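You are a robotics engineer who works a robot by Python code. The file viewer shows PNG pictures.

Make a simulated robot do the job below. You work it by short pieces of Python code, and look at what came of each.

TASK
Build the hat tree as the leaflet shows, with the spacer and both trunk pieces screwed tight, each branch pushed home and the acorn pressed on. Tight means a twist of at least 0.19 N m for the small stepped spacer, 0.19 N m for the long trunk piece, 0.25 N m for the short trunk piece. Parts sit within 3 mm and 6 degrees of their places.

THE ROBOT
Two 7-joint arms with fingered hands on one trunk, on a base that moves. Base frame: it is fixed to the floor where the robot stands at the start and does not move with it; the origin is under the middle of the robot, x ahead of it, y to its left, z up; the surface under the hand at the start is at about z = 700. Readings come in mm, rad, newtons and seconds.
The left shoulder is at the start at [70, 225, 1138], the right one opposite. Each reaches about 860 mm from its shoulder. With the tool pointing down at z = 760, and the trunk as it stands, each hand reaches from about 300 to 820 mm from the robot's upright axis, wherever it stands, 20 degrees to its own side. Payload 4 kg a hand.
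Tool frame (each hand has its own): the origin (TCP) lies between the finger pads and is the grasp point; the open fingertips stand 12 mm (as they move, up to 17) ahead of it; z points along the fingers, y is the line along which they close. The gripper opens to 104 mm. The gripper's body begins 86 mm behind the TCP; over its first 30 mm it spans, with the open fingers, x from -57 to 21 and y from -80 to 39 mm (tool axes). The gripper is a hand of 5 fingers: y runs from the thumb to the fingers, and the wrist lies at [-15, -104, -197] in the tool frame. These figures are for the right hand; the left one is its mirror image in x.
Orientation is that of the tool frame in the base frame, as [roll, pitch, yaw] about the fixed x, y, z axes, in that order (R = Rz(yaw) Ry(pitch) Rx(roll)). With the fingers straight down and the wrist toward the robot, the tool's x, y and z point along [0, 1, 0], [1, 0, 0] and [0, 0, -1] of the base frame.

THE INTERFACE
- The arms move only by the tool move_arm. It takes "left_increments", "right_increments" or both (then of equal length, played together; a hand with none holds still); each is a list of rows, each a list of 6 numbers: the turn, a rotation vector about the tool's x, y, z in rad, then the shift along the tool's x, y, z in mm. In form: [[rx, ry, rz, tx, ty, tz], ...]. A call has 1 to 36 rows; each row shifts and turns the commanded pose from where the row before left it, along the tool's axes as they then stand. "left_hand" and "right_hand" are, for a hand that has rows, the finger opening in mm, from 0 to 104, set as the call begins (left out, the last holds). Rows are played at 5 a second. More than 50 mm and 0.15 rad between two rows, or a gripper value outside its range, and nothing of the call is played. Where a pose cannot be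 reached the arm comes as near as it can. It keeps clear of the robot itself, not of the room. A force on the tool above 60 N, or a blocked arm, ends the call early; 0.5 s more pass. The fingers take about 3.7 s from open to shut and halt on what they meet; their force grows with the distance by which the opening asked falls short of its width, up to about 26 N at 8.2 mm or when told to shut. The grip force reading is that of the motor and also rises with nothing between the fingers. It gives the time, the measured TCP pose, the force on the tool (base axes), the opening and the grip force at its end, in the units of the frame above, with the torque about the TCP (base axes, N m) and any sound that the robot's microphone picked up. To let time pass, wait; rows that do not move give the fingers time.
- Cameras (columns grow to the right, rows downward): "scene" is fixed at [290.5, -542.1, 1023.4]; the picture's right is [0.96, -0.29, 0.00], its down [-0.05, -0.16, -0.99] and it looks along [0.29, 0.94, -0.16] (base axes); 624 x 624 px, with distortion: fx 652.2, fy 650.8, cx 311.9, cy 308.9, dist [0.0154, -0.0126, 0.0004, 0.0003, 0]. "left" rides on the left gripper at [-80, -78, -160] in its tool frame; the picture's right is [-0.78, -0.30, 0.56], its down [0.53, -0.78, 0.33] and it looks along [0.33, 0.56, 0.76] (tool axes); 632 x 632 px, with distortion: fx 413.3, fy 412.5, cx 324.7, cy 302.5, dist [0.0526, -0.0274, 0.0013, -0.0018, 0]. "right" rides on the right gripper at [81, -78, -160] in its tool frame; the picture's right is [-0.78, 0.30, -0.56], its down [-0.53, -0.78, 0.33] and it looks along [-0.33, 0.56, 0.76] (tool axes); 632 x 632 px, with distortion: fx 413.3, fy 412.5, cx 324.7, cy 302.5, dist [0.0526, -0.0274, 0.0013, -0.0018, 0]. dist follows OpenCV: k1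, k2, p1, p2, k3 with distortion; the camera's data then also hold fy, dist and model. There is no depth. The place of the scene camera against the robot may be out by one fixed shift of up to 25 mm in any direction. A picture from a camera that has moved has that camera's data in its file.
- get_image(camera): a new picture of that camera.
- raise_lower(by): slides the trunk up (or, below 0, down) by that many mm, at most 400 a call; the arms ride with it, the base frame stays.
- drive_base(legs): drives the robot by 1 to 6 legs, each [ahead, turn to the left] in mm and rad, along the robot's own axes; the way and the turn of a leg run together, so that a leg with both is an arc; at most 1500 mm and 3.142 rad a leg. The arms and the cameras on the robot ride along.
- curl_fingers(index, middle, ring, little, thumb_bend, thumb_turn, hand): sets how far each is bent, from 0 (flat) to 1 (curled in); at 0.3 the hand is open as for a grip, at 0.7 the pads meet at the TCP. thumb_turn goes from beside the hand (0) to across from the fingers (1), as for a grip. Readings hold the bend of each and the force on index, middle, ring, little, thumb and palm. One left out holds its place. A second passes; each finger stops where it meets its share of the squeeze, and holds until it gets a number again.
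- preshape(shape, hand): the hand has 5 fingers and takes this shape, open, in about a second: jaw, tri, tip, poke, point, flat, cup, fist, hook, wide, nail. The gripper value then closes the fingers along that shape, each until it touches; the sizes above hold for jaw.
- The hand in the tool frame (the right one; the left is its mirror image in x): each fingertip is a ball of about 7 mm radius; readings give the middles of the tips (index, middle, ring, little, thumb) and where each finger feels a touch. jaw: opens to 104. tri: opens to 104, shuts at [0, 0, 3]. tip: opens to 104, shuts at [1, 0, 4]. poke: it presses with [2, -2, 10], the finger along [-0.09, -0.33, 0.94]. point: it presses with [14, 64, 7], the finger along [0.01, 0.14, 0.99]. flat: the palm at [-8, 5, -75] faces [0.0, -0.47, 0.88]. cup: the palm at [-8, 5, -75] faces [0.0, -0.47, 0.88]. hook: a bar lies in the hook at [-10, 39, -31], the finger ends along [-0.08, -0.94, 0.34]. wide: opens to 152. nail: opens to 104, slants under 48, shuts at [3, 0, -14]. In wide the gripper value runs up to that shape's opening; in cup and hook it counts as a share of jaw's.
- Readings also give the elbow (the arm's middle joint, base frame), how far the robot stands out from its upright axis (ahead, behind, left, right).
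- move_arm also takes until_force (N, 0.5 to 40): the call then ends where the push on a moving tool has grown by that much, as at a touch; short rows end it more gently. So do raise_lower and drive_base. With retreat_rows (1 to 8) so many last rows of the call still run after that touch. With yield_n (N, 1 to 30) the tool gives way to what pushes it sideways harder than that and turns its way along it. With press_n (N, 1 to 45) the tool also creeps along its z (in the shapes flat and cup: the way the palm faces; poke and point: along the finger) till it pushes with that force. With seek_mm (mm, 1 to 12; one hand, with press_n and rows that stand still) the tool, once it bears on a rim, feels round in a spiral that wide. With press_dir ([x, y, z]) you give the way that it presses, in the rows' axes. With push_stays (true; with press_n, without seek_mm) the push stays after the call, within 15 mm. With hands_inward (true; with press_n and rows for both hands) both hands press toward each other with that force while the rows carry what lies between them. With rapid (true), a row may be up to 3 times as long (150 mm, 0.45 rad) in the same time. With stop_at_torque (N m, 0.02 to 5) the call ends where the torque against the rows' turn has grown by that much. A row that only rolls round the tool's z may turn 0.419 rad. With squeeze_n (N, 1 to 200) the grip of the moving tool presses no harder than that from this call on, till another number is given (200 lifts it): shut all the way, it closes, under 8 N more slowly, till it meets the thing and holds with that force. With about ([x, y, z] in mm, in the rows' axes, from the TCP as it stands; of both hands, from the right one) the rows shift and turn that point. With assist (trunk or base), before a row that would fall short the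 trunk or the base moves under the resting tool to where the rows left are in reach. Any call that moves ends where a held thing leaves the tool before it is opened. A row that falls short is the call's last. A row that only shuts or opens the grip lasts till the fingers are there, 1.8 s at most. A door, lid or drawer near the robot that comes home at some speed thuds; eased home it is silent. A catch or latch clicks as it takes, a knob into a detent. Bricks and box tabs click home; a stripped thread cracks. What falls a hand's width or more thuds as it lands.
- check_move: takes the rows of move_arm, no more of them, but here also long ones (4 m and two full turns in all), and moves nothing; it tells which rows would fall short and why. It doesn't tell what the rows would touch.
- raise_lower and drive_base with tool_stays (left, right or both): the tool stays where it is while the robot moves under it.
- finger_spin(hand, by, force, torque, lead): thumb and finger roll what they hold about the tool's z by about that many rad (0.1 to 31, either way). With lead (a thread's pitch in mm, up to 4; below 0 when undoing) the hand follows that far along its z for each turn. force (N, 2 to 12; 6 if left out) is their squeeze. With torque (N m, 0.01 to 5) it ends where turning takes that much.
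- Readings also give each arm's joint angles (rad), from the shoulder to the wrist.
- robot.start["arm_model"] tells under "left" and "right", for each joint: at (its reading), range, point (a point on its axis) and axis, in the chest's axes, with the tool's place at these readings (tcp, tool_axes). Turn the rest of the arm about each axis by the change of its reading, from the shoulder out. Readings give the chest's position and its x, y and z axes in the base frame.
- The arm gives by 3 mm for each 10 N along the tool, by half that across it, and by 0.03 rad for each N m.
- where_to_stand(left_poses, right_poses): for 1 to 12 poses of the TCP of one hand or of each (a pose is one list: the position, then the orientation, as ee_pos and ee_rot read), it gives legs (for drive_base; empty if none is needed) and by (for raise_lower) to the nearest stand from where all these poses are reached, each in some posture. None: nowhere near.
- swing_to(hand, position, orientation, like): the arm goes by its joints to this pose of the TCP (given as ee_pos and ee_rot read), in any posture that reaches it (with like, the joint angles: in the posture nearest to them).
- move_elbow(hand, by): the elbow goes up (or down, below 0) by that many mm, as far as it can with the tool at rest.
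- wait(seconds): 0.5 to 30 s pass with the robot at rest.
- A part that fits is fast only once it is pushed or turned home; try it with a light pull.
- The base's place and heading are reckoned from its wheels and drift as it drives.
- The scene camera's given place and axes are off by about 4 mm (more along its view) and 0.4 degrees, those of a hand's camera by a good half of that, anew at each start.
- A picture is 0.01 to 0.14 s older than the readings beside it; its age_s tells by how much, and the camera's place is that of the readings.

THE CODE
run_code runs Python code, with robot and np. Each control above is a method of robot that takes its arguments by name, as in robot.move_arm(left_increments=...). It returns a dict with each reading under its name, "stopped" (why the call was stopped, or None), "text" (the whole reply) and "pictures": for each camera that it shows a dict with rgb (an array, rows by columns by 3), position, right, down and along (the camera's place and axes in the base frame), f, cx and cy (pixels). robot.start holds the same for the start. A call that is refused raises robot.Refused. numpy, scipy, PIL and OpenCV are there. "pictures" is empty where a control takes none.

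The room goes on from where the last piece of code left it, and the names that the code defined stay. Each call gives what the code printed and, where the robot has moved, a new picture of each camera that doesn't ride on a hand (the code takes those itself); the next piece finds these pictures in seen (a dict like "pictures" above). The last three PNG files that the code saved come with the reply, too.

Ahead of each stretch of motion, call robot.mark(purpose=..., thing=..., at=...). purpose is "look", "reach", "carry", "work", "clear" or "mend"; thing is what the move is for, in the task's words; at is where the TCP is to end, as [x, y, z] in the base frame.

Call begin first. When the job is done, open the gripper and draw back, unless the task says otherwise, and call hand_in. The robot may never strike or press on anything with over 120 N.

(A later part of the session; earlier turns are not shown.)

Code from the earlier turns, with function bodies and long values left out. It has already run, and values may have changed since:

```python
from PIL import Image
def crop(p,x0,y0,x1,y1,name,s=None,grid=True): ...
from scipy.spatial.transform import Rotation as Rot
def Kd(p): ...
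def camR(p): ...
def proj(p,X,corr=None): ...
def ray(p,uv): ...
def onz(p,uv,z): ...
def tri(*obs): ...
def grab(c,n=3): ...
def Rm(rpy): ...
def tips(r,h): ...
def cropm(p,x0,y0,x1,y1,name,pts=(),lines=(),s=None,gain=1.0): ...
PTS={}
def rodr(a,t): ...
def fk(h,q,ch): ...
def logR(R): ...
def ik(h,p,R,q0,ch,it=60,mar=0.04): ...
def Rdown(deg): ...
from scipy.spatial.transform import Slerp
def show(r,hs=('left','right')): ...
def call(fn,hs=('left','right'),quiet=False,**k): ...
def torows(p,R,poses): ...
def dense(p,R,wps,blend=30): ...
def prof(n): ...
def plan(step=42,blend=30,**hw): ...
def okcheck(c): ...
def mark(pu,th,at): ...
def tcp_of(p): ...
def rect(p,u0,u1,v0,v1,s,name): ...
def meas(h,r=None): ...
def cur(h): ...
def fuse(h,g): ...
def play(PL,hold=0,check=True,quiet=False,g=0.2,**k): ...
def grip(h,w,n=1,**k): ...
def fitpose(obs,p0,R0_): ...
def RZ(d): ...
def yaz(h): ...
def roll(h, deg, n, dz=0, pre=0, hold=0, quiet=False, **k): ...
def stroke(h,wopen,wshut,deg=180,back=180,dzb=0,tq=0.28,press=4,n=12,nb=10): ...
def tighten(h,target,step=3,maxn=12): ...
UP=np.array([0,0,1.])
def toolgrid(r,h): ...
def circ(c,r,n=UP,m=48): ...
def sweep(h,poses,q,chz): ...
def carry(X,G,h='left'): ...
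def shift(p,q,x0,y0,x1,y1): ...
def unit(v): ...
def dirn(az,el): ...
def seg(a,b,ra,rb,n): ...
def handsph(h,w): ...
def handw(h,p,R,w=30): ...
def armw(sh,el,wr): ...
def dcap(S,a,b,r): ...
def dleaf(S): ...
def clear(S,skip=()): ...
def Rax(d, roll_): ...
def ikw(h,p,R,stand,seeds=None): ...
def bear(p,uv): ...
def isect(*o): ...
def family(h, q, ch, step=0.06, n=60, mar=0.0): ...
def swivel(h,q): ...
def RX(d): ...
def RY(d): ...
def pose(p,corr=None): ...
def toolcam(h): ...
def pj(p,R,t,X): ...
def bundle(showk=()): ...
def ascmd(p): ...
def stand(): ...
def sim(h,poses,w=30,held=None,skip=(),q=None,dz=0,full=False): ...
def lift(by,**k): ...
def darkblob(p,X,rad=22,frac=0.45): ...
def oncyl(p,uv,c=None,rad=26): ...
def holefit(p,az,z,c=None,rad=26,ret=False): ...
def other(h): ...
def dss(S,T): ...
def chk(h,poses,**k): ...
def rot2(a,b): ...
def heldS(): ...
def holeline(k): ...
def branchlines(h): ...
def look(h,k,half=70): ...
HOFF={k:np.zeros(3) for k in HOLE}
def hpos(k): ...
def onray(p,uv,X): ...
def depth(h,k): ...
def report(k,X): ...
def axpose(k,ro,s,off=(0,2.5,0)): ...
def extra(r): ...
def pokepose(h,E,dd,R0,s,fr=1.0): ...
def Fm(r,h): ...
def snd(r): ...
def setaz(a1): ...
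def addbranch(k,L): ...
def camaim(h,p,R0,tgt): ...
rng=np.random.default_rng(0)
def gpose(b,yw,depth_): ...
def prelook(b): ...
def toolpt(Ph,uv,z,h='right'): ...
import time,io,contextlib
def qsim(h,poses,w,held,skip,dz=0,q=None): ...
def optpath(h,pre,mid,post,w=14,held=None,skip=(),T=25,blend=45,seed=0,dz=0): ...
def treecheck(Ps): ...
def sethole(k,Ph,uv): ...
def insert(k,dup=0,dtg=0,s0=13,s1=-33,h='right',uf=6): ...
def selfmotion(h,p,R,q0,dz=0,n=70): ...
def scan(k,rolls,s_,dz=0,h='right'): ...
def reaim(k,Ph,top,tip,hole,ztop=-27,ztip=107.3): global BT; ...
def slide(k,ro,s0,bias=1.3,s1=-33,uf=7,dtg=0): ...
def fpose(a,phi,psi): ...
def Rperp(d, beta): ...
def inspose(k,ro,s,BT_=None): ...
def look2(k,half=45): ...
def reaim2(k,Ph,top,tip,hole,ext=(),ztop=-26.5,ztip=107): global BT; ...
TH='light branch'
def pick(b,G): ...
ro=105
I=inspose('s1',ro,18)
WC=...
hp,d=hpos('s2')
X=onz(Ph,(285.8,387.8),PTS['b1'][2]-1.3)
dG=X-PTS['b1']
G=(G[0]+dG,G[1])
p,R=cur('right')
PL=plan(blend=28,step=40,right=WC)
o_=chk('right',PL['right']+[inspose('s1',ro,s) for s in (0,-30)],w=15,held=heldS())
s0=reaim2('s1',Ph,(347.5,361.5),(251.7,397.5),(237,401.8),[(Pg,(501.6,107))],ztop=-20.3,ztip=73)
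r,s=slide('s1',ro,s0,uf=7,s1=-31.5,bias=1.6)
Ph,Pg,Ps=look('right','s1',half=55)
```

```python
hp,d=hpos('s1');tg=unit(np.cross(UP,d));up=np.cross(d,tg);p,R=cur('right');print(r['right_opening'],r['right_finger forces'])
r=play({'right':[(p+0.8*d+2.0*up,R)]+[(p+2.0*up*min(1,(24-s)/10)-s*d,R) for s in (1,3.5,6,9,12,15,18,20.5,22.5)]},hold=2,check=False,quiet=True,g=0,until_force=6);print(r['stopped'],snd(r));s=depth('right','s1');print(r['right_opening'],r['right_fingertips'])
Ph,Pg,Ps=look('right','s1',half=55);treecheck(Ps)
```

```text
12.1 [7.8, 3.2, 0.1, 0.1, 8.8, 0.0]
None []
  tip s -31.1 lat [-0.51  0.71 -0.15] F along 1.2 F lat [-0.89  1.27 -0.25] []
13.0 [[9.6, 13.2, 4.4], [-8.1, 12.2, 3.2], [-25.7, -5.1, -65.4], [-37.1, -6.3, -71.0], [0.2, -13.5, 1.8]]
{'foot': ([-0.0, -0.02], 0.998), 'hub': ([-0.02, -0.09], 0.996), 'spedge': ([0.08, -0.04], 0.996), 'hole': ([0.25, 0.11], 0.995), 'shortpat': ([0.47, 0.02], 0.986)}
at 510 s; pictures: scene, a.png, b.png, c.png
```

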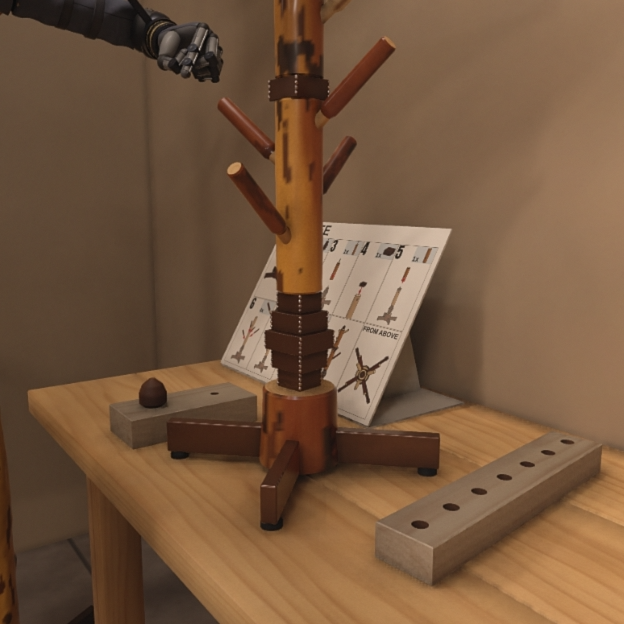

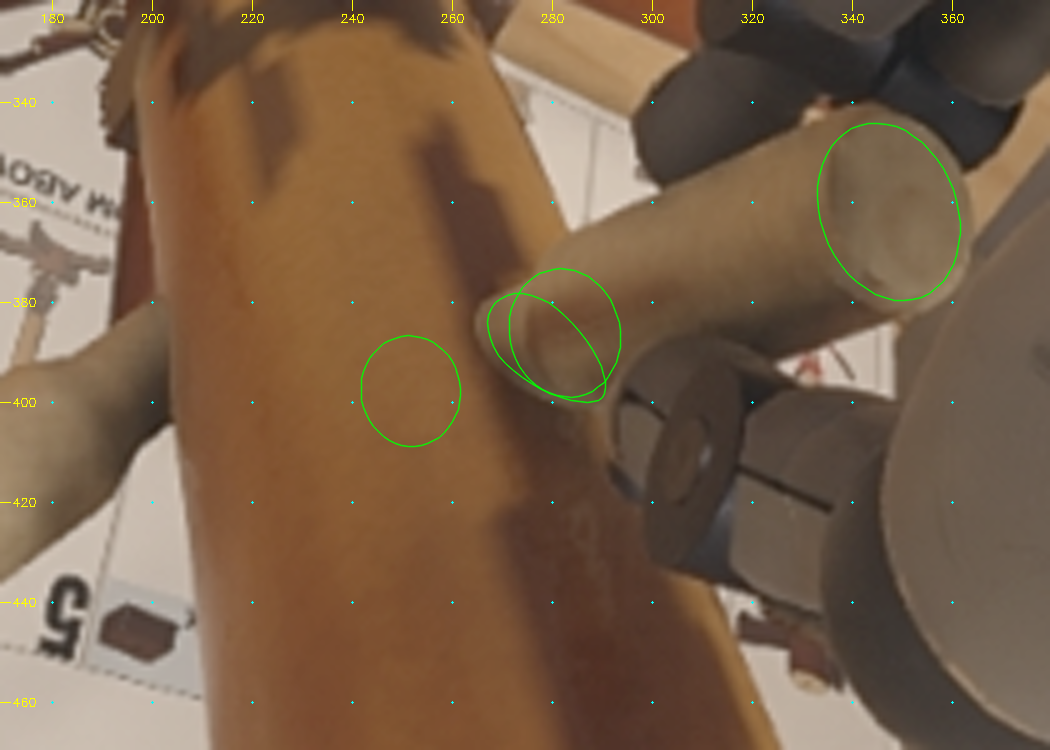

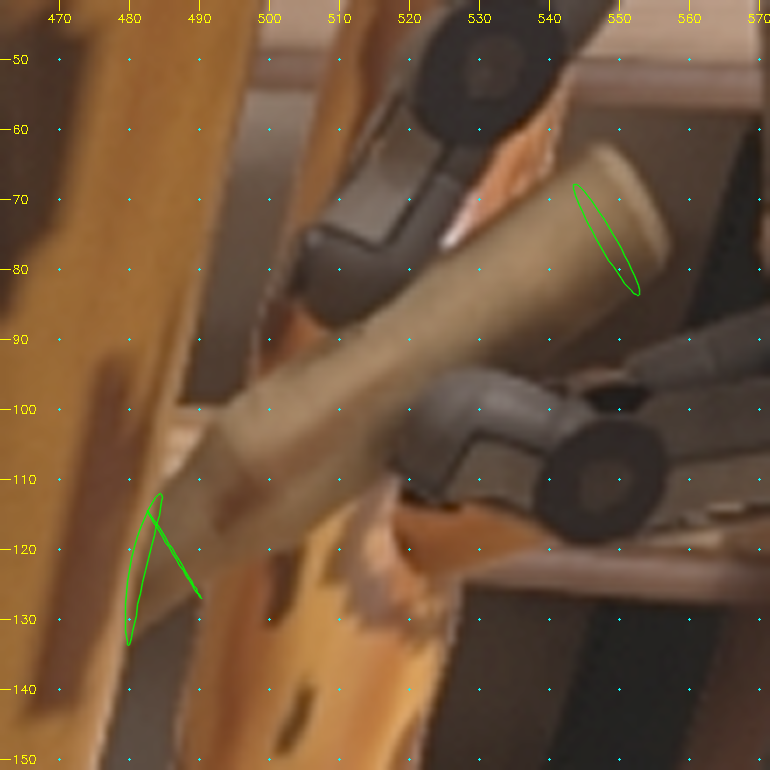

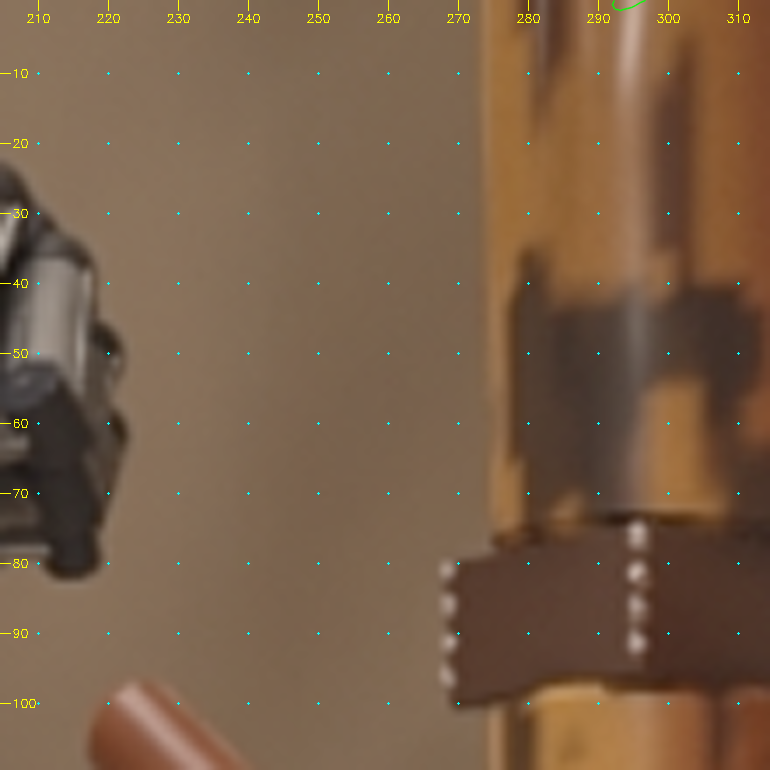

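```python
p,R=cur('right')
r=play({'right':[(p-2.8*d-1.0*tg-0.5*up,R)]},hold=2,check=False,quiet=True,g=0);depth('right','s1');Pg2=grab('left');print(shift(Pg,Pg2,538,58,560,84))
p,R=cur('right');mark('clear',TH,p+45*d)
r=play({'right':[(p+2.5*d,R)]},hold=1,check=False,quiet=True,g=0,right_hand=31);fuse('right',0.5);show(r,('right',))
HOFF['s1']=np.zeros(3);addbranch('s1',66);Sc=grab('scene');treecheck(Sc);Pg3=grab('left');print(shift(Pg,Pg3,538,58,560,84))
cropm(Pg3,460,35,575,150,'a.png',[],[circ(hpos('s1')[0]+65*d,7,d)],gain=1.3,s=7)
u=proj(Pg3,PTS['acorn_top']);cropm(Pg3,u[0]-45,u[1]-45,u[0]+45,u[1]+45,'b.png',[PTS['acorn_top']],gain=1.3,s=9)
u=proj(Sc,PTS['acorn_top']);cropm(Sc,u[0]-30,u[1]-15,u[0]+30,u[1]+45,'c.png',[PTS['acorn_top']-[0,0,z] for z in (0,10,20,30,38)],gain=1.5,s=14)
```

```text
tip s -33.0 lat [-0.59  0.46 -0.35] F along 4.7 F lat [-0.19  0.17 -0.11] []
(array([-0.83,  1.78]), 0.989)
t 512.5 stopped: None
  right [435.3, 141.5, 1264.5] z [0.645, 0.347, -0.681] yaz -174.2 F [-0.1, 0.0, -0.5] T [-0.02, 0.01, -0.03] open 31.6 grip 0.0 ff [0.0, 0.0, 0.1, 0.0, 0.0, 0.0]
   {"right joints allow a turn about the tool's z of": [1.222, -2.443]}
{'foot': ([-0.03, -0.01], 0.998), 'hub': ([-0.01, -0.08], 0.997), 'spedge': ([0.04, 0.04], 0.997), 'hole': ([0.0, 0.16], 0.996), 'shortpat': ([0.18, -0.03], 0.986)}
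(array([2.12, 2.01]), 0.921)
at 513 s; pictures: scene, a.png, b.png, c.png
```

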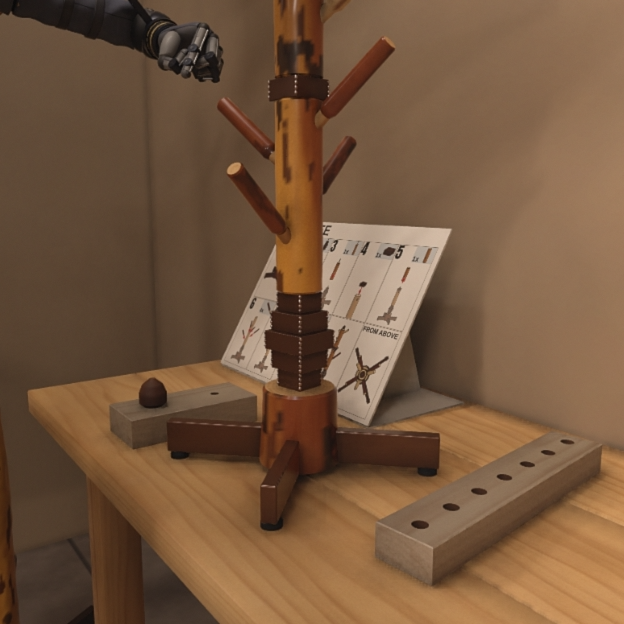

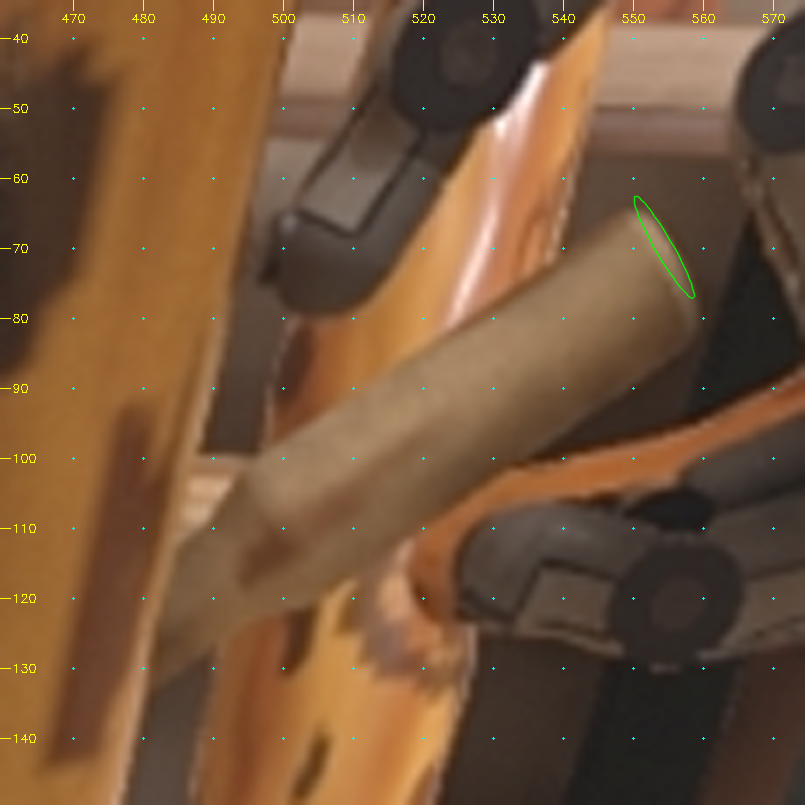

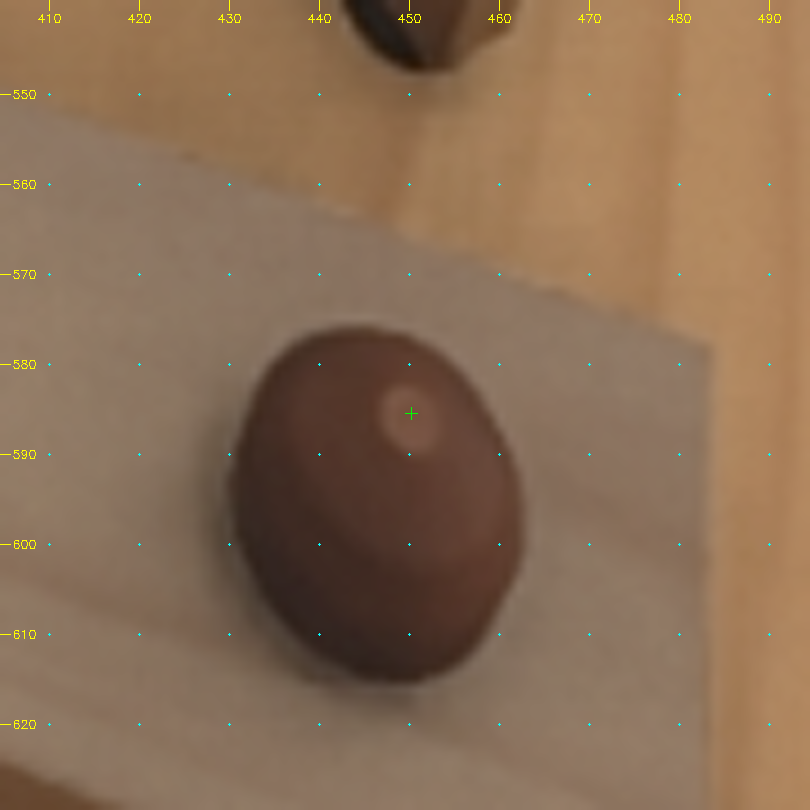

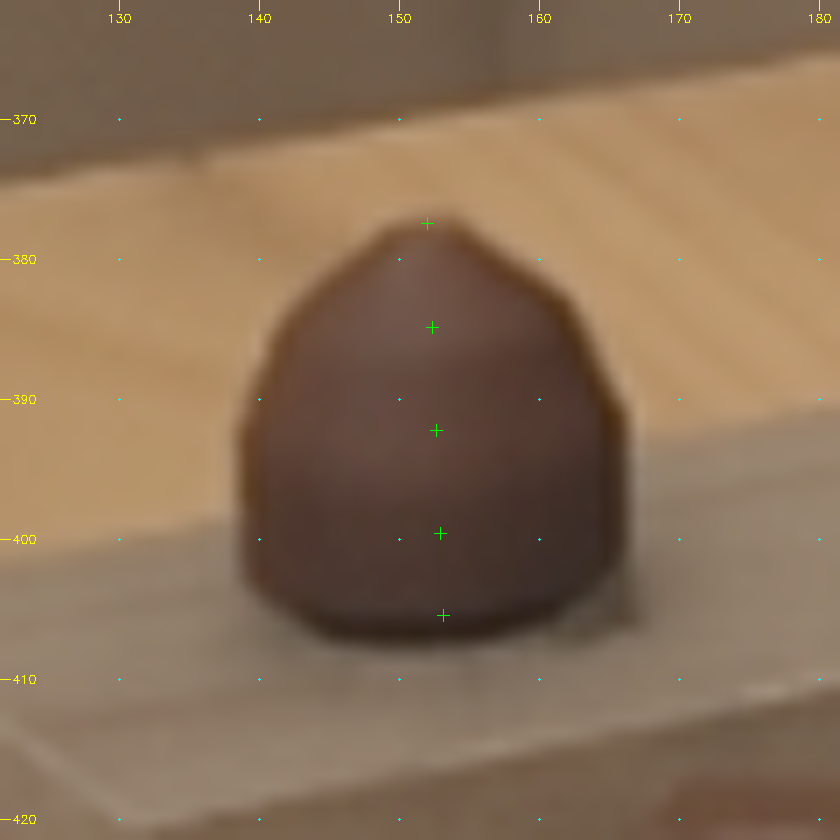

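```python
p,R=cur('right');hp,d=hpos('s1');TOP=np.array([485,166.5,1311.]);res=[]
for i in range(160):
    pk=np.array([rng.uniform(380,560),rng.uniform(-60,50),rng.uniform(1250,1420)])
    Rk=camaim('right',pk,R@RZ(rng.uniform(-20,90)),TOP+rng.normal(0,1,3)*[50,20,50])
    c=pk+Rk@[81,-78,-160];v=Rk.T@(TOP-c);zc=v@[-.33,.56,.76];u=(324.7+413*(v@[-.78,.30,-.56])/zc,302.5+413*(v@[-.53,-.78,.33])/zc)
    if not(60<u[0]<290 and 120<u[1]<520) or c[2]>1420: continue
    Wk=[(p+46*d,R),(pk,Rk)];O,q=qsim('right',plan(blend=20,right=Wk)['right'],32,None,())
    if O[:,0].max()<1 and O[:,1].min()>0.15 and O[3:,2].min()>35 and O[:,3].min()>55 and O[-1,2]>70: res.append((dense(p,R,Wk)[1]+1.5*abs(c[2]-1330),pk,Rk,c,u,O[:,1].min(),O[:,3].min(),q))
res.sort(key=lambda x:x[0])
for x in res[:5]: print(round(x[0]),x[1].round(),x[2][:,2],x[3].round(),np.round(x[4]),round(x[5],2),round(x[6]),x[7])
pl,Rl=cur('left');AC=PTS['acorn_top'].copy()
for yw in (-30,-55):
    GA=(AC-[0,0,23]-Rdown(yw)@[0,0.7,0],Rdown(yw))
    Wl=[(GA[0]+[0,15,140],GA[1]),GA,(GA[0]+[0,0,60],GA[1]),(np.array([340,350,1200.]),GA[1]),(np.array([420,270,1390.]),GA[1]),(TOP+[0,0,70],GA[1]),(TOP+[0,0,14],GA[1])]
    o_=sim('left',plan(left=Wl)['left'],w=52,full=yw==-55)
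```

```text
left 34 rows: err 0.0 margin 0.11 hand (9, 'tree') arm (81, 'ls') held (999, '') elbow [ 279.  481. 1383.] sw 67 [ 1.36  0.51 -1.03  2.07  1.23 -1.5   0.58]
[ 397.73  458.19 1168.65] e0 m0.38 (182, 'h3') (91, 'lsb') (999, '') [  71.  560. 1336.] [ 0.81  1.13 -0.98  1.29  2.48 -1.39 -0.96]
[ 390.47  445.17 1139.6 ] e0 m0.43 (160, 'h3') (95, 'ls') (999, '') [  62.  560. 1333.] [ 0.77  1.14 -0.99  1.37  2.43 -1.3  -1.02]
[ 381.39  428.91 1103.3 ] e0 m0.50 (140, 'h3') (95, 'ls') (999, '') [  54.  559. 1329.] [ 0.71  1.16 -1.02  1.45  2.36 -1.19 -1.08]
[ 372.31  412.64 1067.  ] e0 m0.58 (125, 'h3') (96, 'ls') (999, '') [  47.  557. 1324.] [ 0.66  1.16 -1.05  1.53  2.28 -1.07 -1.13]
[ 363.23  396.38 1030.69] e0 m0.68 (116, 'h3') (98, 'ls') (999, '') [  44.  554. 1318.] [ 0.61  1.15 -1.08  1.59  2.18 -0.94 -1.16]
[354.14 380.11 994.39] e0 m0.80 (118, 'h3') (102, 'ls') (999, '') [  42.  551. 1309.] [ 0.57  1.14 -1.13  1.65  2.06 -0.81 -1.17]
[345.06 363.85 958.08] e0 m0.83 (121, 'h3') (106, 'ls') (999, '') [  43.  546. 1298.] [ 0.54  1.11 -1.2   1.68  1.91 -0.69 -1.15]
[335.98 347.58 921.78] e0 m0.81 (134, 'h3') (113, 'ls') (999, '') [  47.  540. 1285.] [ 0.52  1.07 -1.28  1.7   1.72 -0.56 -1.08]
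[329.91 335.26 884.06] e0 m0.85 (137, 'spacer') (124, 'ls') (999, '') [  54.  530. 1267.] [ 0.49  1.   -1.33  1.66  1.57 -0.48 -1.03]
[328.91 329.6  843.96] e0 m0.98 (101, 'leg154') (138, 'lsb2') (999, '') [  63.  514. 1243.] [ 0.45  0.92 -1.34  1.53  1.61 -0.44 -1.13]
[328.91 325.26 803.39] e0 m1.14 (66, 'leg154') (154, 'lsb2') (999, '') [  70.  493. 1217.] [ 0.4   0.82 -1.31  1.37  1.72 -0.42 -1.31]
[328.91 321.38 771.54] e0 m1.06 (43, 'leg154') (172, 'lsb2') (999, '') [  76.  471. 1195.] [ 0.36  0.73 -1.27  1.23  1.8  -0.44 -1.47]
[328.91 319.92 784.92] e0 m1.10 (50, 'leg154') (164, 'lsb2') (999, '') [  74.  481. 1204.] [ 0.38  0.77 -1.3   1.29  1.76 -0.42 -1.38]
[329.35 321.13 825.67] e0 m1.04 (81, 'leg154') (147, 'lsb2') (999, '') [  71.  506. 1233.] [ 0.46  0.87 -1.38  1.47  1.64 -0.4  -1.17]
[330.42 324.03 866.35] e0 m0.89 (118, 'leg154') (130, 'ls') (999, '') [  66.  525. 1259.] [ 0.52  0.96 -1.41  1.62  1.54 -0.42 -1.  ]
[331.59 327.19 907.01] e0 m0.76 (132, 'tree') (115, 'ls') (999, '') [  58.  539. 1283.] [ 0.57  1.04 -1.41  1.75  1.47 -0.46 -0.87]
[332.76 330.36 947.68] e0 m0.64 (105, 'h3') (104, 'ls') (999, '') [  50.  549. 1305.] [ 0.62  1.12 -1.39  1.87  1.44 -0.52 -0.79]
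[333.92 333.52 988.34] e0 m0.54 (85, 'h3') (95, 'ls') (999, '') [  41.  557. 1326.] [ 0.67  1.18 -1.37  1.97  1.45 -0.58 -0.73]
[ 335.09  336.69 1029.01] e0 m0.46 (68, 'h3') (89, 'ls') (999, '') [  33.  563. 1346.] [ 0.73  1.24 -1.33  2.06  1.48 -0.65 -0.68]
[ 336.26  339.85 1069.67] e0 m0.38 (55, 'h3') (85, 'ls') (999, '') [  25.  567. 1363.] [ 0.79  1.3  -1.29  2.13  1.53 -0.72 -0.65]
[ 337.43  343.02 1110.34] e0 m0.33 (61, 'h3') (83, 'ls') (999, '') [  18.  569. 1379.] [ 0.85  1.34 -1.24  2.18  1.6  -0.8  -0.63]
[ 338.59  346.19 1151.  ] e0 m0.29 (78, 'h3') (82, 'ls') (999, '') [  12.  571. 1392.] [ 0.92  1.38 -1.19  2.22  1.68 -0.88 -0.61]
[ 341.33  347.28 1191.02] e0 m0.27 (101, 'h3') (81, 'ls') (999, '') [  12.  572. 1401.] [ 1.    1.39 -1.13  2.24  1.75 -0.97 -0.57]
[ 351.74  338.26 1227.87] e0 m0.27 (109, 's2') (79, 'ls') (999, '') [  28.  573. 1401.] [ 1.08  1.34 -1.07  2.25  1.79 -1.07 -0.49]
[ 366.5   323.5  1262.93] e0 m0.28 (79, 's2') (80, 'ls') (999, '') [  57.  574. 1399.] [ 1.17  1.26 -1.03  2.23  1.8  -1.16 -0.38]
[ 381.26  308.74 1297.99] e0 m0.32 (59, 's2') (90, 'ls') (999, '') [  91.  572. 1401.] [ 1.26  1.16 -1.    2.2   1.82 -1.25 -0.29]
[ 396.02  293.98 1333.05] e0 m0.37 (51, 's2') (109, 'ls') (999, '') [ 125.  567. 1409.] [ 1.36  1.06 -0.98  2.14  1.84 -1.33 -0.2 ]
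[ 410.87  278.97 1367.64] e0 m0.44 (55, 's2') (134, 'ls') (999, '') [ 159.  558. 1421.] [ 1.45  0.96 -0.97  2.08  1.85 -1.4  -0.14]
[ 428.54  255.88 1386.61] e0 m0.50 (57, 's2') (158, 'lsb') (999, '') [ 193.  545. 1432.] [ 1.51  0.85 -0.99  2.02  1.83 -1.43 -0.08]
[ 449.77  222.59 1385.88] e0 m0.54 (58, 's2') (187, 'lsb') (999, '') [ 226.  527. 1436.] [ 1.53  0.73 -1.03  1.98  1.77 -1.41 -0.01]
[ 471.16  188.54 1382.43] e0 m0.59 (50, 'tree') (219, 'lsb') (999, '') [ 257.  505. 1439.] [ 1.55  0.62 -1.08  1.92  1.71 -1.38  0.04]
[ 483.7   168.57 1363.53] e0 m0.61 (38, 'tree') (195, 's2') (999, '') [ 272.  493. 1432.] [ 1.53  0.56 -1.12  1.91  1.65 -1.35  0.06]
[ 485.    166.5  1337.24] e0 m0.58 (17, 'tree') (172, 's2') (999, '') [ 269.  495. 1418.] [ 1.48  0.57 -1.14  1.93  1.6  -1.31  0.05]
[ 485.   166.5 1325. ] e0 m0.57 (9, 'tree') (162, 's2') (999, '') [ 267.  496. 1412.] [ 1.46  0.58 -1.16  1.94  1.58 -1.29  0.05]
left 34 rows: err 0.0 margin 0.27 hand (9, 'tree') arm (79, 'ls') held (999, '') elbow [ 267.  496. 1412.] sw 73 [ 1.46  0.58 -1.16  1.94  1.58 -1.29  0.05]
at 513 s; pictures: none, as the robot has not moved
```

```python
res=[];t0=time.time();cnt=0
while time.time()-t0<35:
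    pk=np.array([rng.uniform(360,640),rng.uniform(-80,60),rng.uniform(1200,1420)])
    Rk=camaim('right',pk,Rot.from_rotvec(rng.normal(0,0.4,3)).as_matrix()@R@RZ(rng.uniform(-20,180)),TOP+rng.normal(0,1,3)*[60,20,60])
    c=pk+Rk@[81,-78,-160];v=Rk.T@(TOP-c);zc=v@[-.33,.56,.76];u=(324.7+413*(v@[-.78,.30,-.56])/zc,302.5+413*(v@[-.53,-.78,.33])/zc)
    if zc<100 or not((50<u[0]<280 and 80<u[1]<560) or (50<u[0]<560 and 60<u[1]<190)) or not 1270<c[2]<1420: continue
    Wk=[(p+46*d,R),(pk,Rk)];O,q=qsim('right',plan(blend=20,right=Wk)['right'],32,None,());cnt+=1
    if O[:,0].max()<1 and O[:,1].min()>0.1 and O[4:,2].min()>30 and O[:,3].min()>50 and O[-1,2]>65: res.append((dense(p,R,Wk)[1]+1.5*abs(c[2]-1330),pk,Rk,c,u,O[:,1].min(),O[:,3].min(),q))
res.sort(key=lambda x:x[0]);print(cnt)
for x in res[:6]: print(round(x[0]),x[1].round(),x[2][:,2],x[2][:,1],x[3].round(),np.round(x[4]),round(x[5],2),round(x[6]),x[7])
```

```text
671
382 [ 639.    4. 1336.] [ 0.51  0.77 -0.39] [-0.85  0.51 -0.11] [ 614. -190. 1333.] [380. 184.] 0.2 51 [ 1.03  1.17 -0.88  1.81  2.32 -0.99 -2.4 ]
403 [ 514.  -11. 1339.] [-0.02  0.89 -0.45] [-0.98 -0.09 -0.15] [ 608. -182. 1350.] [267. 432.] 0.19 51 [ 1.09  1.13 -0.9   1.85  2.5  -1.5  -2.62]
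420 [ 595.  -19. 1341.] [-0.12  0.91 -0.4 ] [-0.99 -0.14 -0.  ] [ 697. -186. 1331.] [278. 365.] 0.22 51 [ 1.18  0.92 -0.96  1.37  2.56 -1.78 -2.7 ]
425 [ 528.   -1. 1377.] [ 0.35  0.9  -0.27] [-0.93  0.31 -0.18] [ 551. -194. 1358.] [253. 304.] 0.14 51 [ 0.95  1.34 -0.78  2.09  2.55 -1.01 -2.6 ]
428 [ 491.  -41. 1362.] [ 0.28  0.84 -0.46] [-0.96  0.29 -0.05] [ 514. -235. 1368.] [268. 378.] 0.12 52 [ 0.99  1.48 -0.83  2.14  2.63 -1.12 -2.47]
430 [ 519.  -41. 1351.] [ 0.17  0.9  -0.41] [-0.97  0.24  0.11] [ 550. -233. 1334.] [259. 363.] 0.14 51 [ 0.86  1.36 -0.78  1.95  2.72 -1.24 -2.54]
at 513 s; pictures: none, as the robot has not moved
```

```python
def pcost(pk,Rk):
    c=pk+Rk@[81,-78,-160];v=Rk.T@(TOP-c);zc=v@[-.33,.56,.76];u=(324.7+413*(v@[-.78,.30,-.56])/zc,302.5+413*(v@[-.53,-.78,.33])/zc);rl=lambda x:np.maximum(0,x)
    Wk=[(p+48*d,R),(pk,Rk)];O,q=qsim('right',plan(blend=20,right=Wk)['right'],32,None,())
    return dense(p,R,Wk)[1]+1.5*abs(c[2]-1330)+3*(rl(u[0]-250)+rl(80-u[0])+rl(120-u[1])+rl(u[1]-520))+50*rl(O[:,0]-1).sum()+2000*rl(0.2-O[:,1].min())+8*rl(72-O[:,3].min())+8*rl(45-O[3:,2].min())+4*rl(80-O[-1,2]),c,u,O
pk,Rk=res[1][1:3];best=pcost(pk,Rk);t0=time.time()
while time.time()-t0<20:
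    p2=pk+rng.normal(0,14,3);R2=Rot.from_rotvec(rng.normal(0,0.08,3)).as_matrix()@Rk;c2=pcost(p2,R2)
    if c2[0]<best[0]: best,pk,Rk=c2,p2,R2
print(best[:3],pk,Rk[:,2]);print(best[3].round(2).T)
yw=-55;GA=(AC-[0,0,23]-Rdown(yw)@[0,0.7,0],Rdown(yw))
PL=plan(blend=20,right=[(p+48*d,R),(pk,Rk)],left=[(GA[0]+[0,15,150],GA[1]),(GA[0]+[0,0,58],GA[1])])
o_=chk('right',PL['right'],w=32);o2=chk('left',PL['left'],w=80);print([x['hand'] for x in o_])
```

```text
Traceback (most recent call last):
  File "code156", line 7, in <module>
    p2=pk+rng.normal(0,14,3);R2=Rot.from_rotvec(rng.normal(0,0.08,3)).as_matrix()@Rk;c2=pcost(p2,R2)
                                                                                        ~~~~~^^^^^^^
  File "code156", line 4, in pcost
    return dense(p,R,Wk)[1]+1.5*abs(c[2]-1330)+3*(rl(u[0]-250)+rl(80-u[0])+rl(120-u[1])+rl(u[1]-520))+50*rl(O[:,0]-1).sum()+2000*rl(0.2-O[:,1].min())+8*rl(72-O[:,3].min())+8*rl(45-O[3:,2].min())+4*rl(80-O[-1,2]),c,u,O
                                                                                                                                                                                    ~~~~~~~~~~~^^
ValueError: zero-size array to reduction operation minimum which has no identity
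at 513 s; pictures: none, as the robot has not moved
```

```python
def pcost(pk,Rk):
    c=pk+Rk@[81,-78,-160];v=Rk.T@(TOP-c);zc=v@[-.33,.56,.76];u=(324.7+413*(v@[-.78,.30,-.56])/zc,302.5+413*(v@[-.53,-.78,.33])/zc);rl=lambda x:np.maximum(0,x)
    Wk=[(p+48*d,R),(pk,Rk)];O,q=qsim('right',plan(blend=20,step=30,right=Wk)['right'],32,None,())
    dl=dss(handw('right',pk,Rk,32),handw('left',TOP+[0,0,14],Rdown(-55),60))
    return dense(p,R,Wk)[1]+2.5*abs(c[2]-1330)+3*(rl(u[0]-250)+rl(80-u[0])+rl(120-u[1])+rl(u[1]-520))+50*rl(O[:,0]-1).sum()+2000*rl(0.18-O[:,1].min())+8*rl(64-O[:,3].min())+8*rl(40-O[min(3,len(O)-1):,2].min())+4*rl(80-O[-1,2])+5*rl(110-dl),c,u,O
pk,Rk=res[1][1:3];best=pcost(pk,Rk);t0=time.time()
while time.time()-t0<20:
    p2=pk+rng.normal(0,14,3);R2=Rot.from_rotvec(rng.normal(0,0.08,3)).as_matrix()@Rk;c2=pcost(p2,R2)
    if c2[0]<best[0]: best,pk,Rk=c2,p2,R2
print(best[:3],pk,Rk[:,2]);print(best[3].round(2).T)
yw=-55;GA=(AC-[0,0,23]-Rdown(yw)@[0,0.7,0],Rdown(yw))
PL=plan(blend=20,step=32,right=[(p+48*d,R),(pk,Rk)],left=[(GA[0]+[0,15,150],GA[1]),(GA[0]+[0,0,58],GA[1])])
o_=chk('right',PL['right'],w=32);o2=chk('left',PL['left'],w=80);print([x['hand'] for x in o_])
```

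```text
(np.float64(698.7974892985351), array([ 570.83, -184.35, 1330.74]), (np.float64(248.2047384531441), np.float64(513.946545813325))) [ 466.29  -19.26 1322.78] [-0.09  0.89 -0.45]
[[  0.     0.     0.     0.     0.     0.     0.     0.     0.     0.     0.     0.     0.     0.     0.  ]
 [  0.3    0.25   0.21   0.18   0.17   0.17   0.18   0.21   0.24   0.29   0.34   0.4    0.4    0.34   0.32]
 [  5.49   8.01  15.15  17.52  24.18  33.8   45.15  57.55  70.64  84.21  98.16 112.4  126.88 137.14 141.57]
 [166.01 184.99 166.86 132.05 100.36  74.88  58.21  51.38  52.88  59.41  67.76  73.28  72.94  70.01  68.76]
 [999.   999.   999.   999.   999.   999.   999.   999.   999.   999.   999.   999.   999.   999.   999.  ]]
right 15 rows: err 0.0 margin 0.17 hand (5, 's1') arm (51, 'rs') held (999, '') elbow [ 415. -424. 1374.] sw 76 [ 1.01  1.2  -0.9   1.98  2.55 -1.47 -2.65]
  other arm 249
   every row is in reach
left 15 rows: err 0.0 margin 0.38 hand (62, 'leg154') arm (90, 'lsb') held (999, '') elbow [  70.  496. 1221.] sw 95 [ 0.41  0.83 -1.33  1.41  1.66 -0.41 -1.23]
  other arm 253
   every row is in reach
[(5, 's1'), (8, 's1'), (15, 's1'), (18, 's1'), (24, 's1'), (34, 's1'), (45, 's1'), (58, 's1'), (71, 's1'), (84, 's1'), (98, 's1'), (112, 's1'), (127, 's1'), (137, 's1'), (142, 's1')]
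at 513 s; pictures: scene
```

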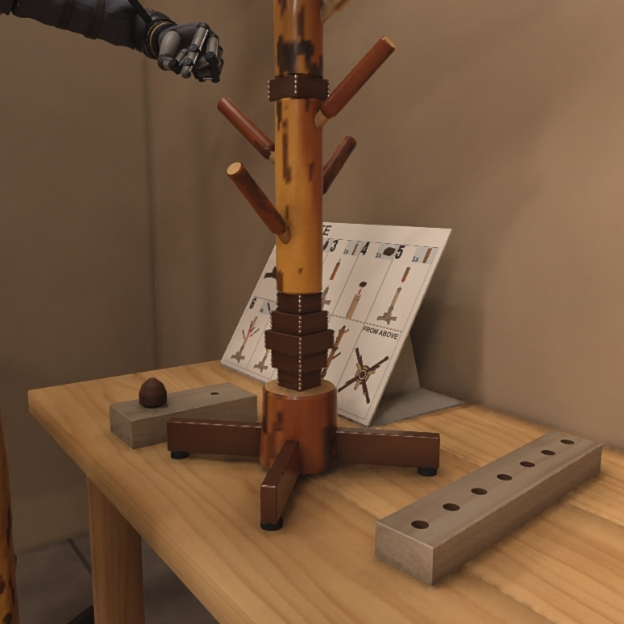

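```python
o,M=stand()
def pcost2(pk,Rk):
    c=list(pcost(pk,Rk));O,q=qsim('right',plan(blend=20,step=42,right=[(p+48*d,R),(pk,Rk)])['right'],32,None,());el=M@fk('right',q,[0,0,0])[2][3]+o
    c[0]+=5*max(0,-335-el[1])-2.5*abs(c[1][2]-1330)+2.5*max(0,abs(c[1][2]-1335)-25);return c+[el]
pk,Rk=res[2][1:3];best=pcost2(pk,Rk);t0=time.time()
while time.time()-t0<30:
    p2=pk+rng.normal(0,14,3);R2=Rot.from_rotvec(rng.normal(0,0.07,3)).as_matrix()@Rk;c2=pcost2(p2,R2)
    if c2[0]<best[0]: best,pk,Rk=c2,p2,R2
print(best[:3],best[4],pk,Rk[:,2])
Rm_=Slerp([0,1],Rot.from_matrix([R,Rk]))
PL=plan(blend=20,step=32,right=[(p+48*d,R),(np.array([440,45,1335.]),Rm_(0.3).as_matrix()),(pk,Rk)],left=[(GA[0]+[0,15,150],GA[1]),(GA[0]+[0,0,58],GA[1])])
o_=chk('right',PL['right'],w=32,full=True)
```

```text
[np.float64(790.9422253918416), array([ 676.94, -167.39, 1353.61]), (np.float64(240.45445490255887), np.float64(382.6566022408506))] [ 487.23 -327.45 1360.92] [ 574.94   -1.07 1367.03] [-0.24  0.85 -0.47]
[ 427.64  137.9  1271.96] e0 m0.30 (5, 's1') (166, 'tree') (999, '') [ 532. -172. 1442.] [ 1.58  0.37 -1.41  2.22  1.47 -1.55 -1.25]
[ 412.86  129.43 1287.63] e0 m0.25 (8, 's1') (185, 'rs') (999, '') [ 531. -171. 1453.] [ 1.61  0.37 -1.37  2.26  1.52 -1.57 -1.2 ]
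[ 409.35  113.79 1301.73] e0 m0.21 (16, 's1') (162, 'rs') (999, '') [ 531. -194. 1454.] [ 1.61  0.44 -1.31  2.3   1.59 -1.56 -1.23]
[ 418.03   94.04 1311.35] e0 m0.19 (26, 's1') (121, 'rs') (999, '') [ 526. -238. 1444.] [ 1.58  0.57 -1.23  2.32  1.68 -1.52 -1.34]
[ 426.91   74.23 1320.9 ] e0 m0.20 (44, 's1') (87, 'rs') (999, '') [ 516. -279. 1434.] [ 1.54  0.7  -1.16  2.32  1.79 -1.49 -1.46]
[ 435.9    54.78 1330.31] e0 m0.22 (65, 's1') (63, 'rs') (999, '') [ 502. -315. 1425.] [ 1.49  0.81 -1.09  2.29  1.9  -1.47 -1.6 ]
[ 447.51   42.7  1336.67] e0 m0.27 (80, 's1') (53, 'rs') (999, '') [ 490. -339. 1417.] [ 1.44  0.89 -1.04  2.24  2.   -1.46 -1.73]
[ 461.59   37.63 1340.13] e0 m0.35 (89, 's1') (50, 'rs') (999, '') [ 482. -351. 1409.] [ 1.39  0.93 -1.01  2.16  2.08 -1.46 -1.85]
[ 475.76   32.79 1343.49] e0 m0.43 (99, 's1') (50, 'rs') (999, '') [ 477. -359. 1401.] [ 1.35  0.96 -0.99  2.08  2.16 -1.47 -1.96]
[ 489.93   27.95 1346.85] e0 m0.52 (106, 'tree') (51, 'rs') (999, '') [ 474. -362. 1395.] [ 1.31  0.97 -0.97  1.99  2.24 -1.49 -2.05]
[ 504.1    23.12 1350.21] e0 m0.48 (112, 'tree') (52, 'rs') (999, '') [ 472. -363. 1389.] [ 1.28  0.97 -0.95  1.89  2.32 -1.53 -2.14]
[ 518.27   18.28 1353.58] e0 m0.43 (120, 'tree') (53, 'rs') (999, '') [ 473. -360. 1383.] [ 1.25  0.96 -0.94  1.79  2.39 -1.57 -2.21]
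[ 532.44   13.44 1356.94] e0 m0.38 (128, 'tree') (54, 'rs') (999, '') [ 475. -356. 1377.] [ 1.23  0.94 -0.93  1.69  2.46 -1.63 -2.27]
[ 546.61    8.6  1360.3 ] e0 m0.32 (138, 'tree') (55, 'rs') (999, '') [ 478. -348. 1372.] [ 1.21  0.91 -0.92  1.58  2.52 -1.69 -2.32]
[ 560.78    3.77 1363.67] e0 m0.26 (149, 'tree') (58, 'rs') (999, '') [ 482. -339. 1367.] [ 1.21  0.88 -0.92  1.47  2.58 -1.75 -2.35]
[ 570.69    0.38 1366.02] e0 m0.20 (158, 'tree') (61, 'rs') (999, '') [ 486. -331. 1363.] [ 1.2   0.85 -0.91  1.38  2.62 -1.8  -2.37]
[ 574.94   -1.07 1367.03] e0 m0.18 (161, 'tree') (63, 'rs') (999, '') [ 487. -327. 1360.] [ 1.19  0.83 -0.9   1.35  2.63 -1.83 -2.37]
right 17 rows: err 0.0 margin 0.18 hand (5, 's1') arm (50, 'rs') held (999, '') elbow [ 487. -327. 1360.] sw 64 [ 1.19  0.83 -0.9   1.35  2.63 -1.83 -2.37]
  other arm 251
   every row is in reach
at 513 s; pictures: scene
```

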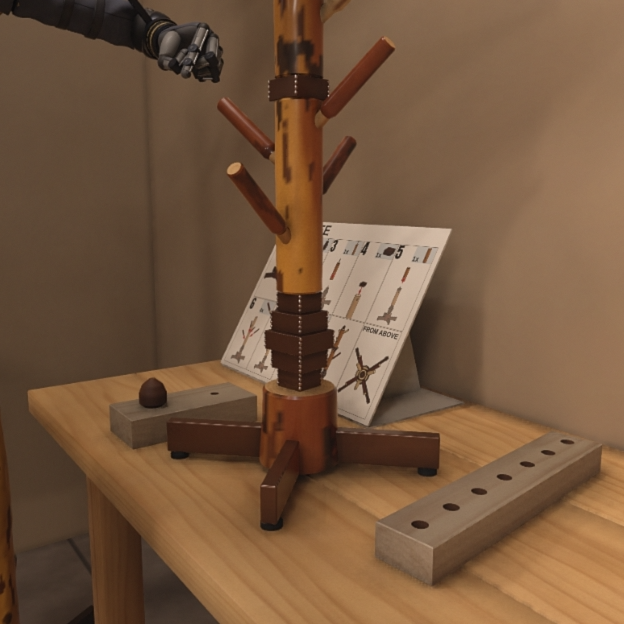

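```python
mark('reach','acorn',GA[0])
r=call('preshape',hs=('left',),shape='tri',hand='left')
r=play(PL,g=0.5,left_hand=54);print(r['right_elbow'],r['left_elbow'],r['chest position'])
Ph=ascmd(grab('left'));Ps=grab('scene');Pg=grab('right');treecheck(Ps)
u=proj(Ph,AC-[0,0,15]);cropm(Ph,u[0]-80,u[1]-80,u[0]+80,u[1]+80,'a.png',[AC],[circ(AC-[0,0,20],18,UP)],gain=1.4,s=6);print(proj(Ph,AC))
Image.fromarray(Pg['rgb']).resize((1000,1000),Image.BICUBIC).save('b.png');u=proj(Pg,TOP);cropm(Pg,u[0]-50,u[1]-50,u[0]+50,u[1]+50,'c.png',[TOP],[circ(TOP,24,UP)],gain=1.3,s=8)
```

```text
t 513.4 stopped: None
  left [401.1, 464.3, 1183.2] z [-0.188, -0.68, -0.708] yaz -33.7 F [0.0, -0.2, 0.4] T [-0.02, -0.02, -0.01] open 95.9 grip 0.1 ff [0.0, 0.0, 0.1, 0.0, 0.0, 0.0]
t 518.7 stopped: None
  right [575.8, -2.7, 1367.8] z [-0.247, 0.85, -0.465] yaz -171.3 F [-0.4, -0.8, -0.1] T [-0.01, 0.01, -0.01] open 31.8 grip 0.0 ff [0.0, 0.0, 0.0, 0.0, 0.0, 0.1]
  left [329.9, 319.4, 811.8] z [-0.004, -0.001, -1.0] yaz -55.2 F [1.0, 0.3, -0.7] T [0.01, 0.01, -0.01] open 52.9 grip 0.0 ff [0.1, 0.0, 0.0, 0.0, 0.0, 0.0]
   {"left joints allow a turn about the tool's z of": [3.316, -0.175], "right joints allow a turn about the tool's z of": [2.269, -0.873]}
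   meas-cmd [ 0.86 -1.63  0.77] [ 0.12 -0.23  0.42]
   meas-cmd [ 0.99 -0.51  0.31] [-0.06  0.24 -0.22]
[485.3, -327.4, 1362.4] [69.6, 494.3, 1220.2] [60.9, 9.9, 1435.2]
{'foot': ([-0.01, -0.03], 0.997), 'hub': ([-0.05, -0.05], 0.998), 'spedge': ([0.03, 0.05], 0.997), 'hole': ([-0.02, 0.15], 0.991), 'shortpat': ([0.13, 0.11], 0.983)}
[370.9  394.98]
at 519 s; pictures: scene, a.png, b.png, c.png
```

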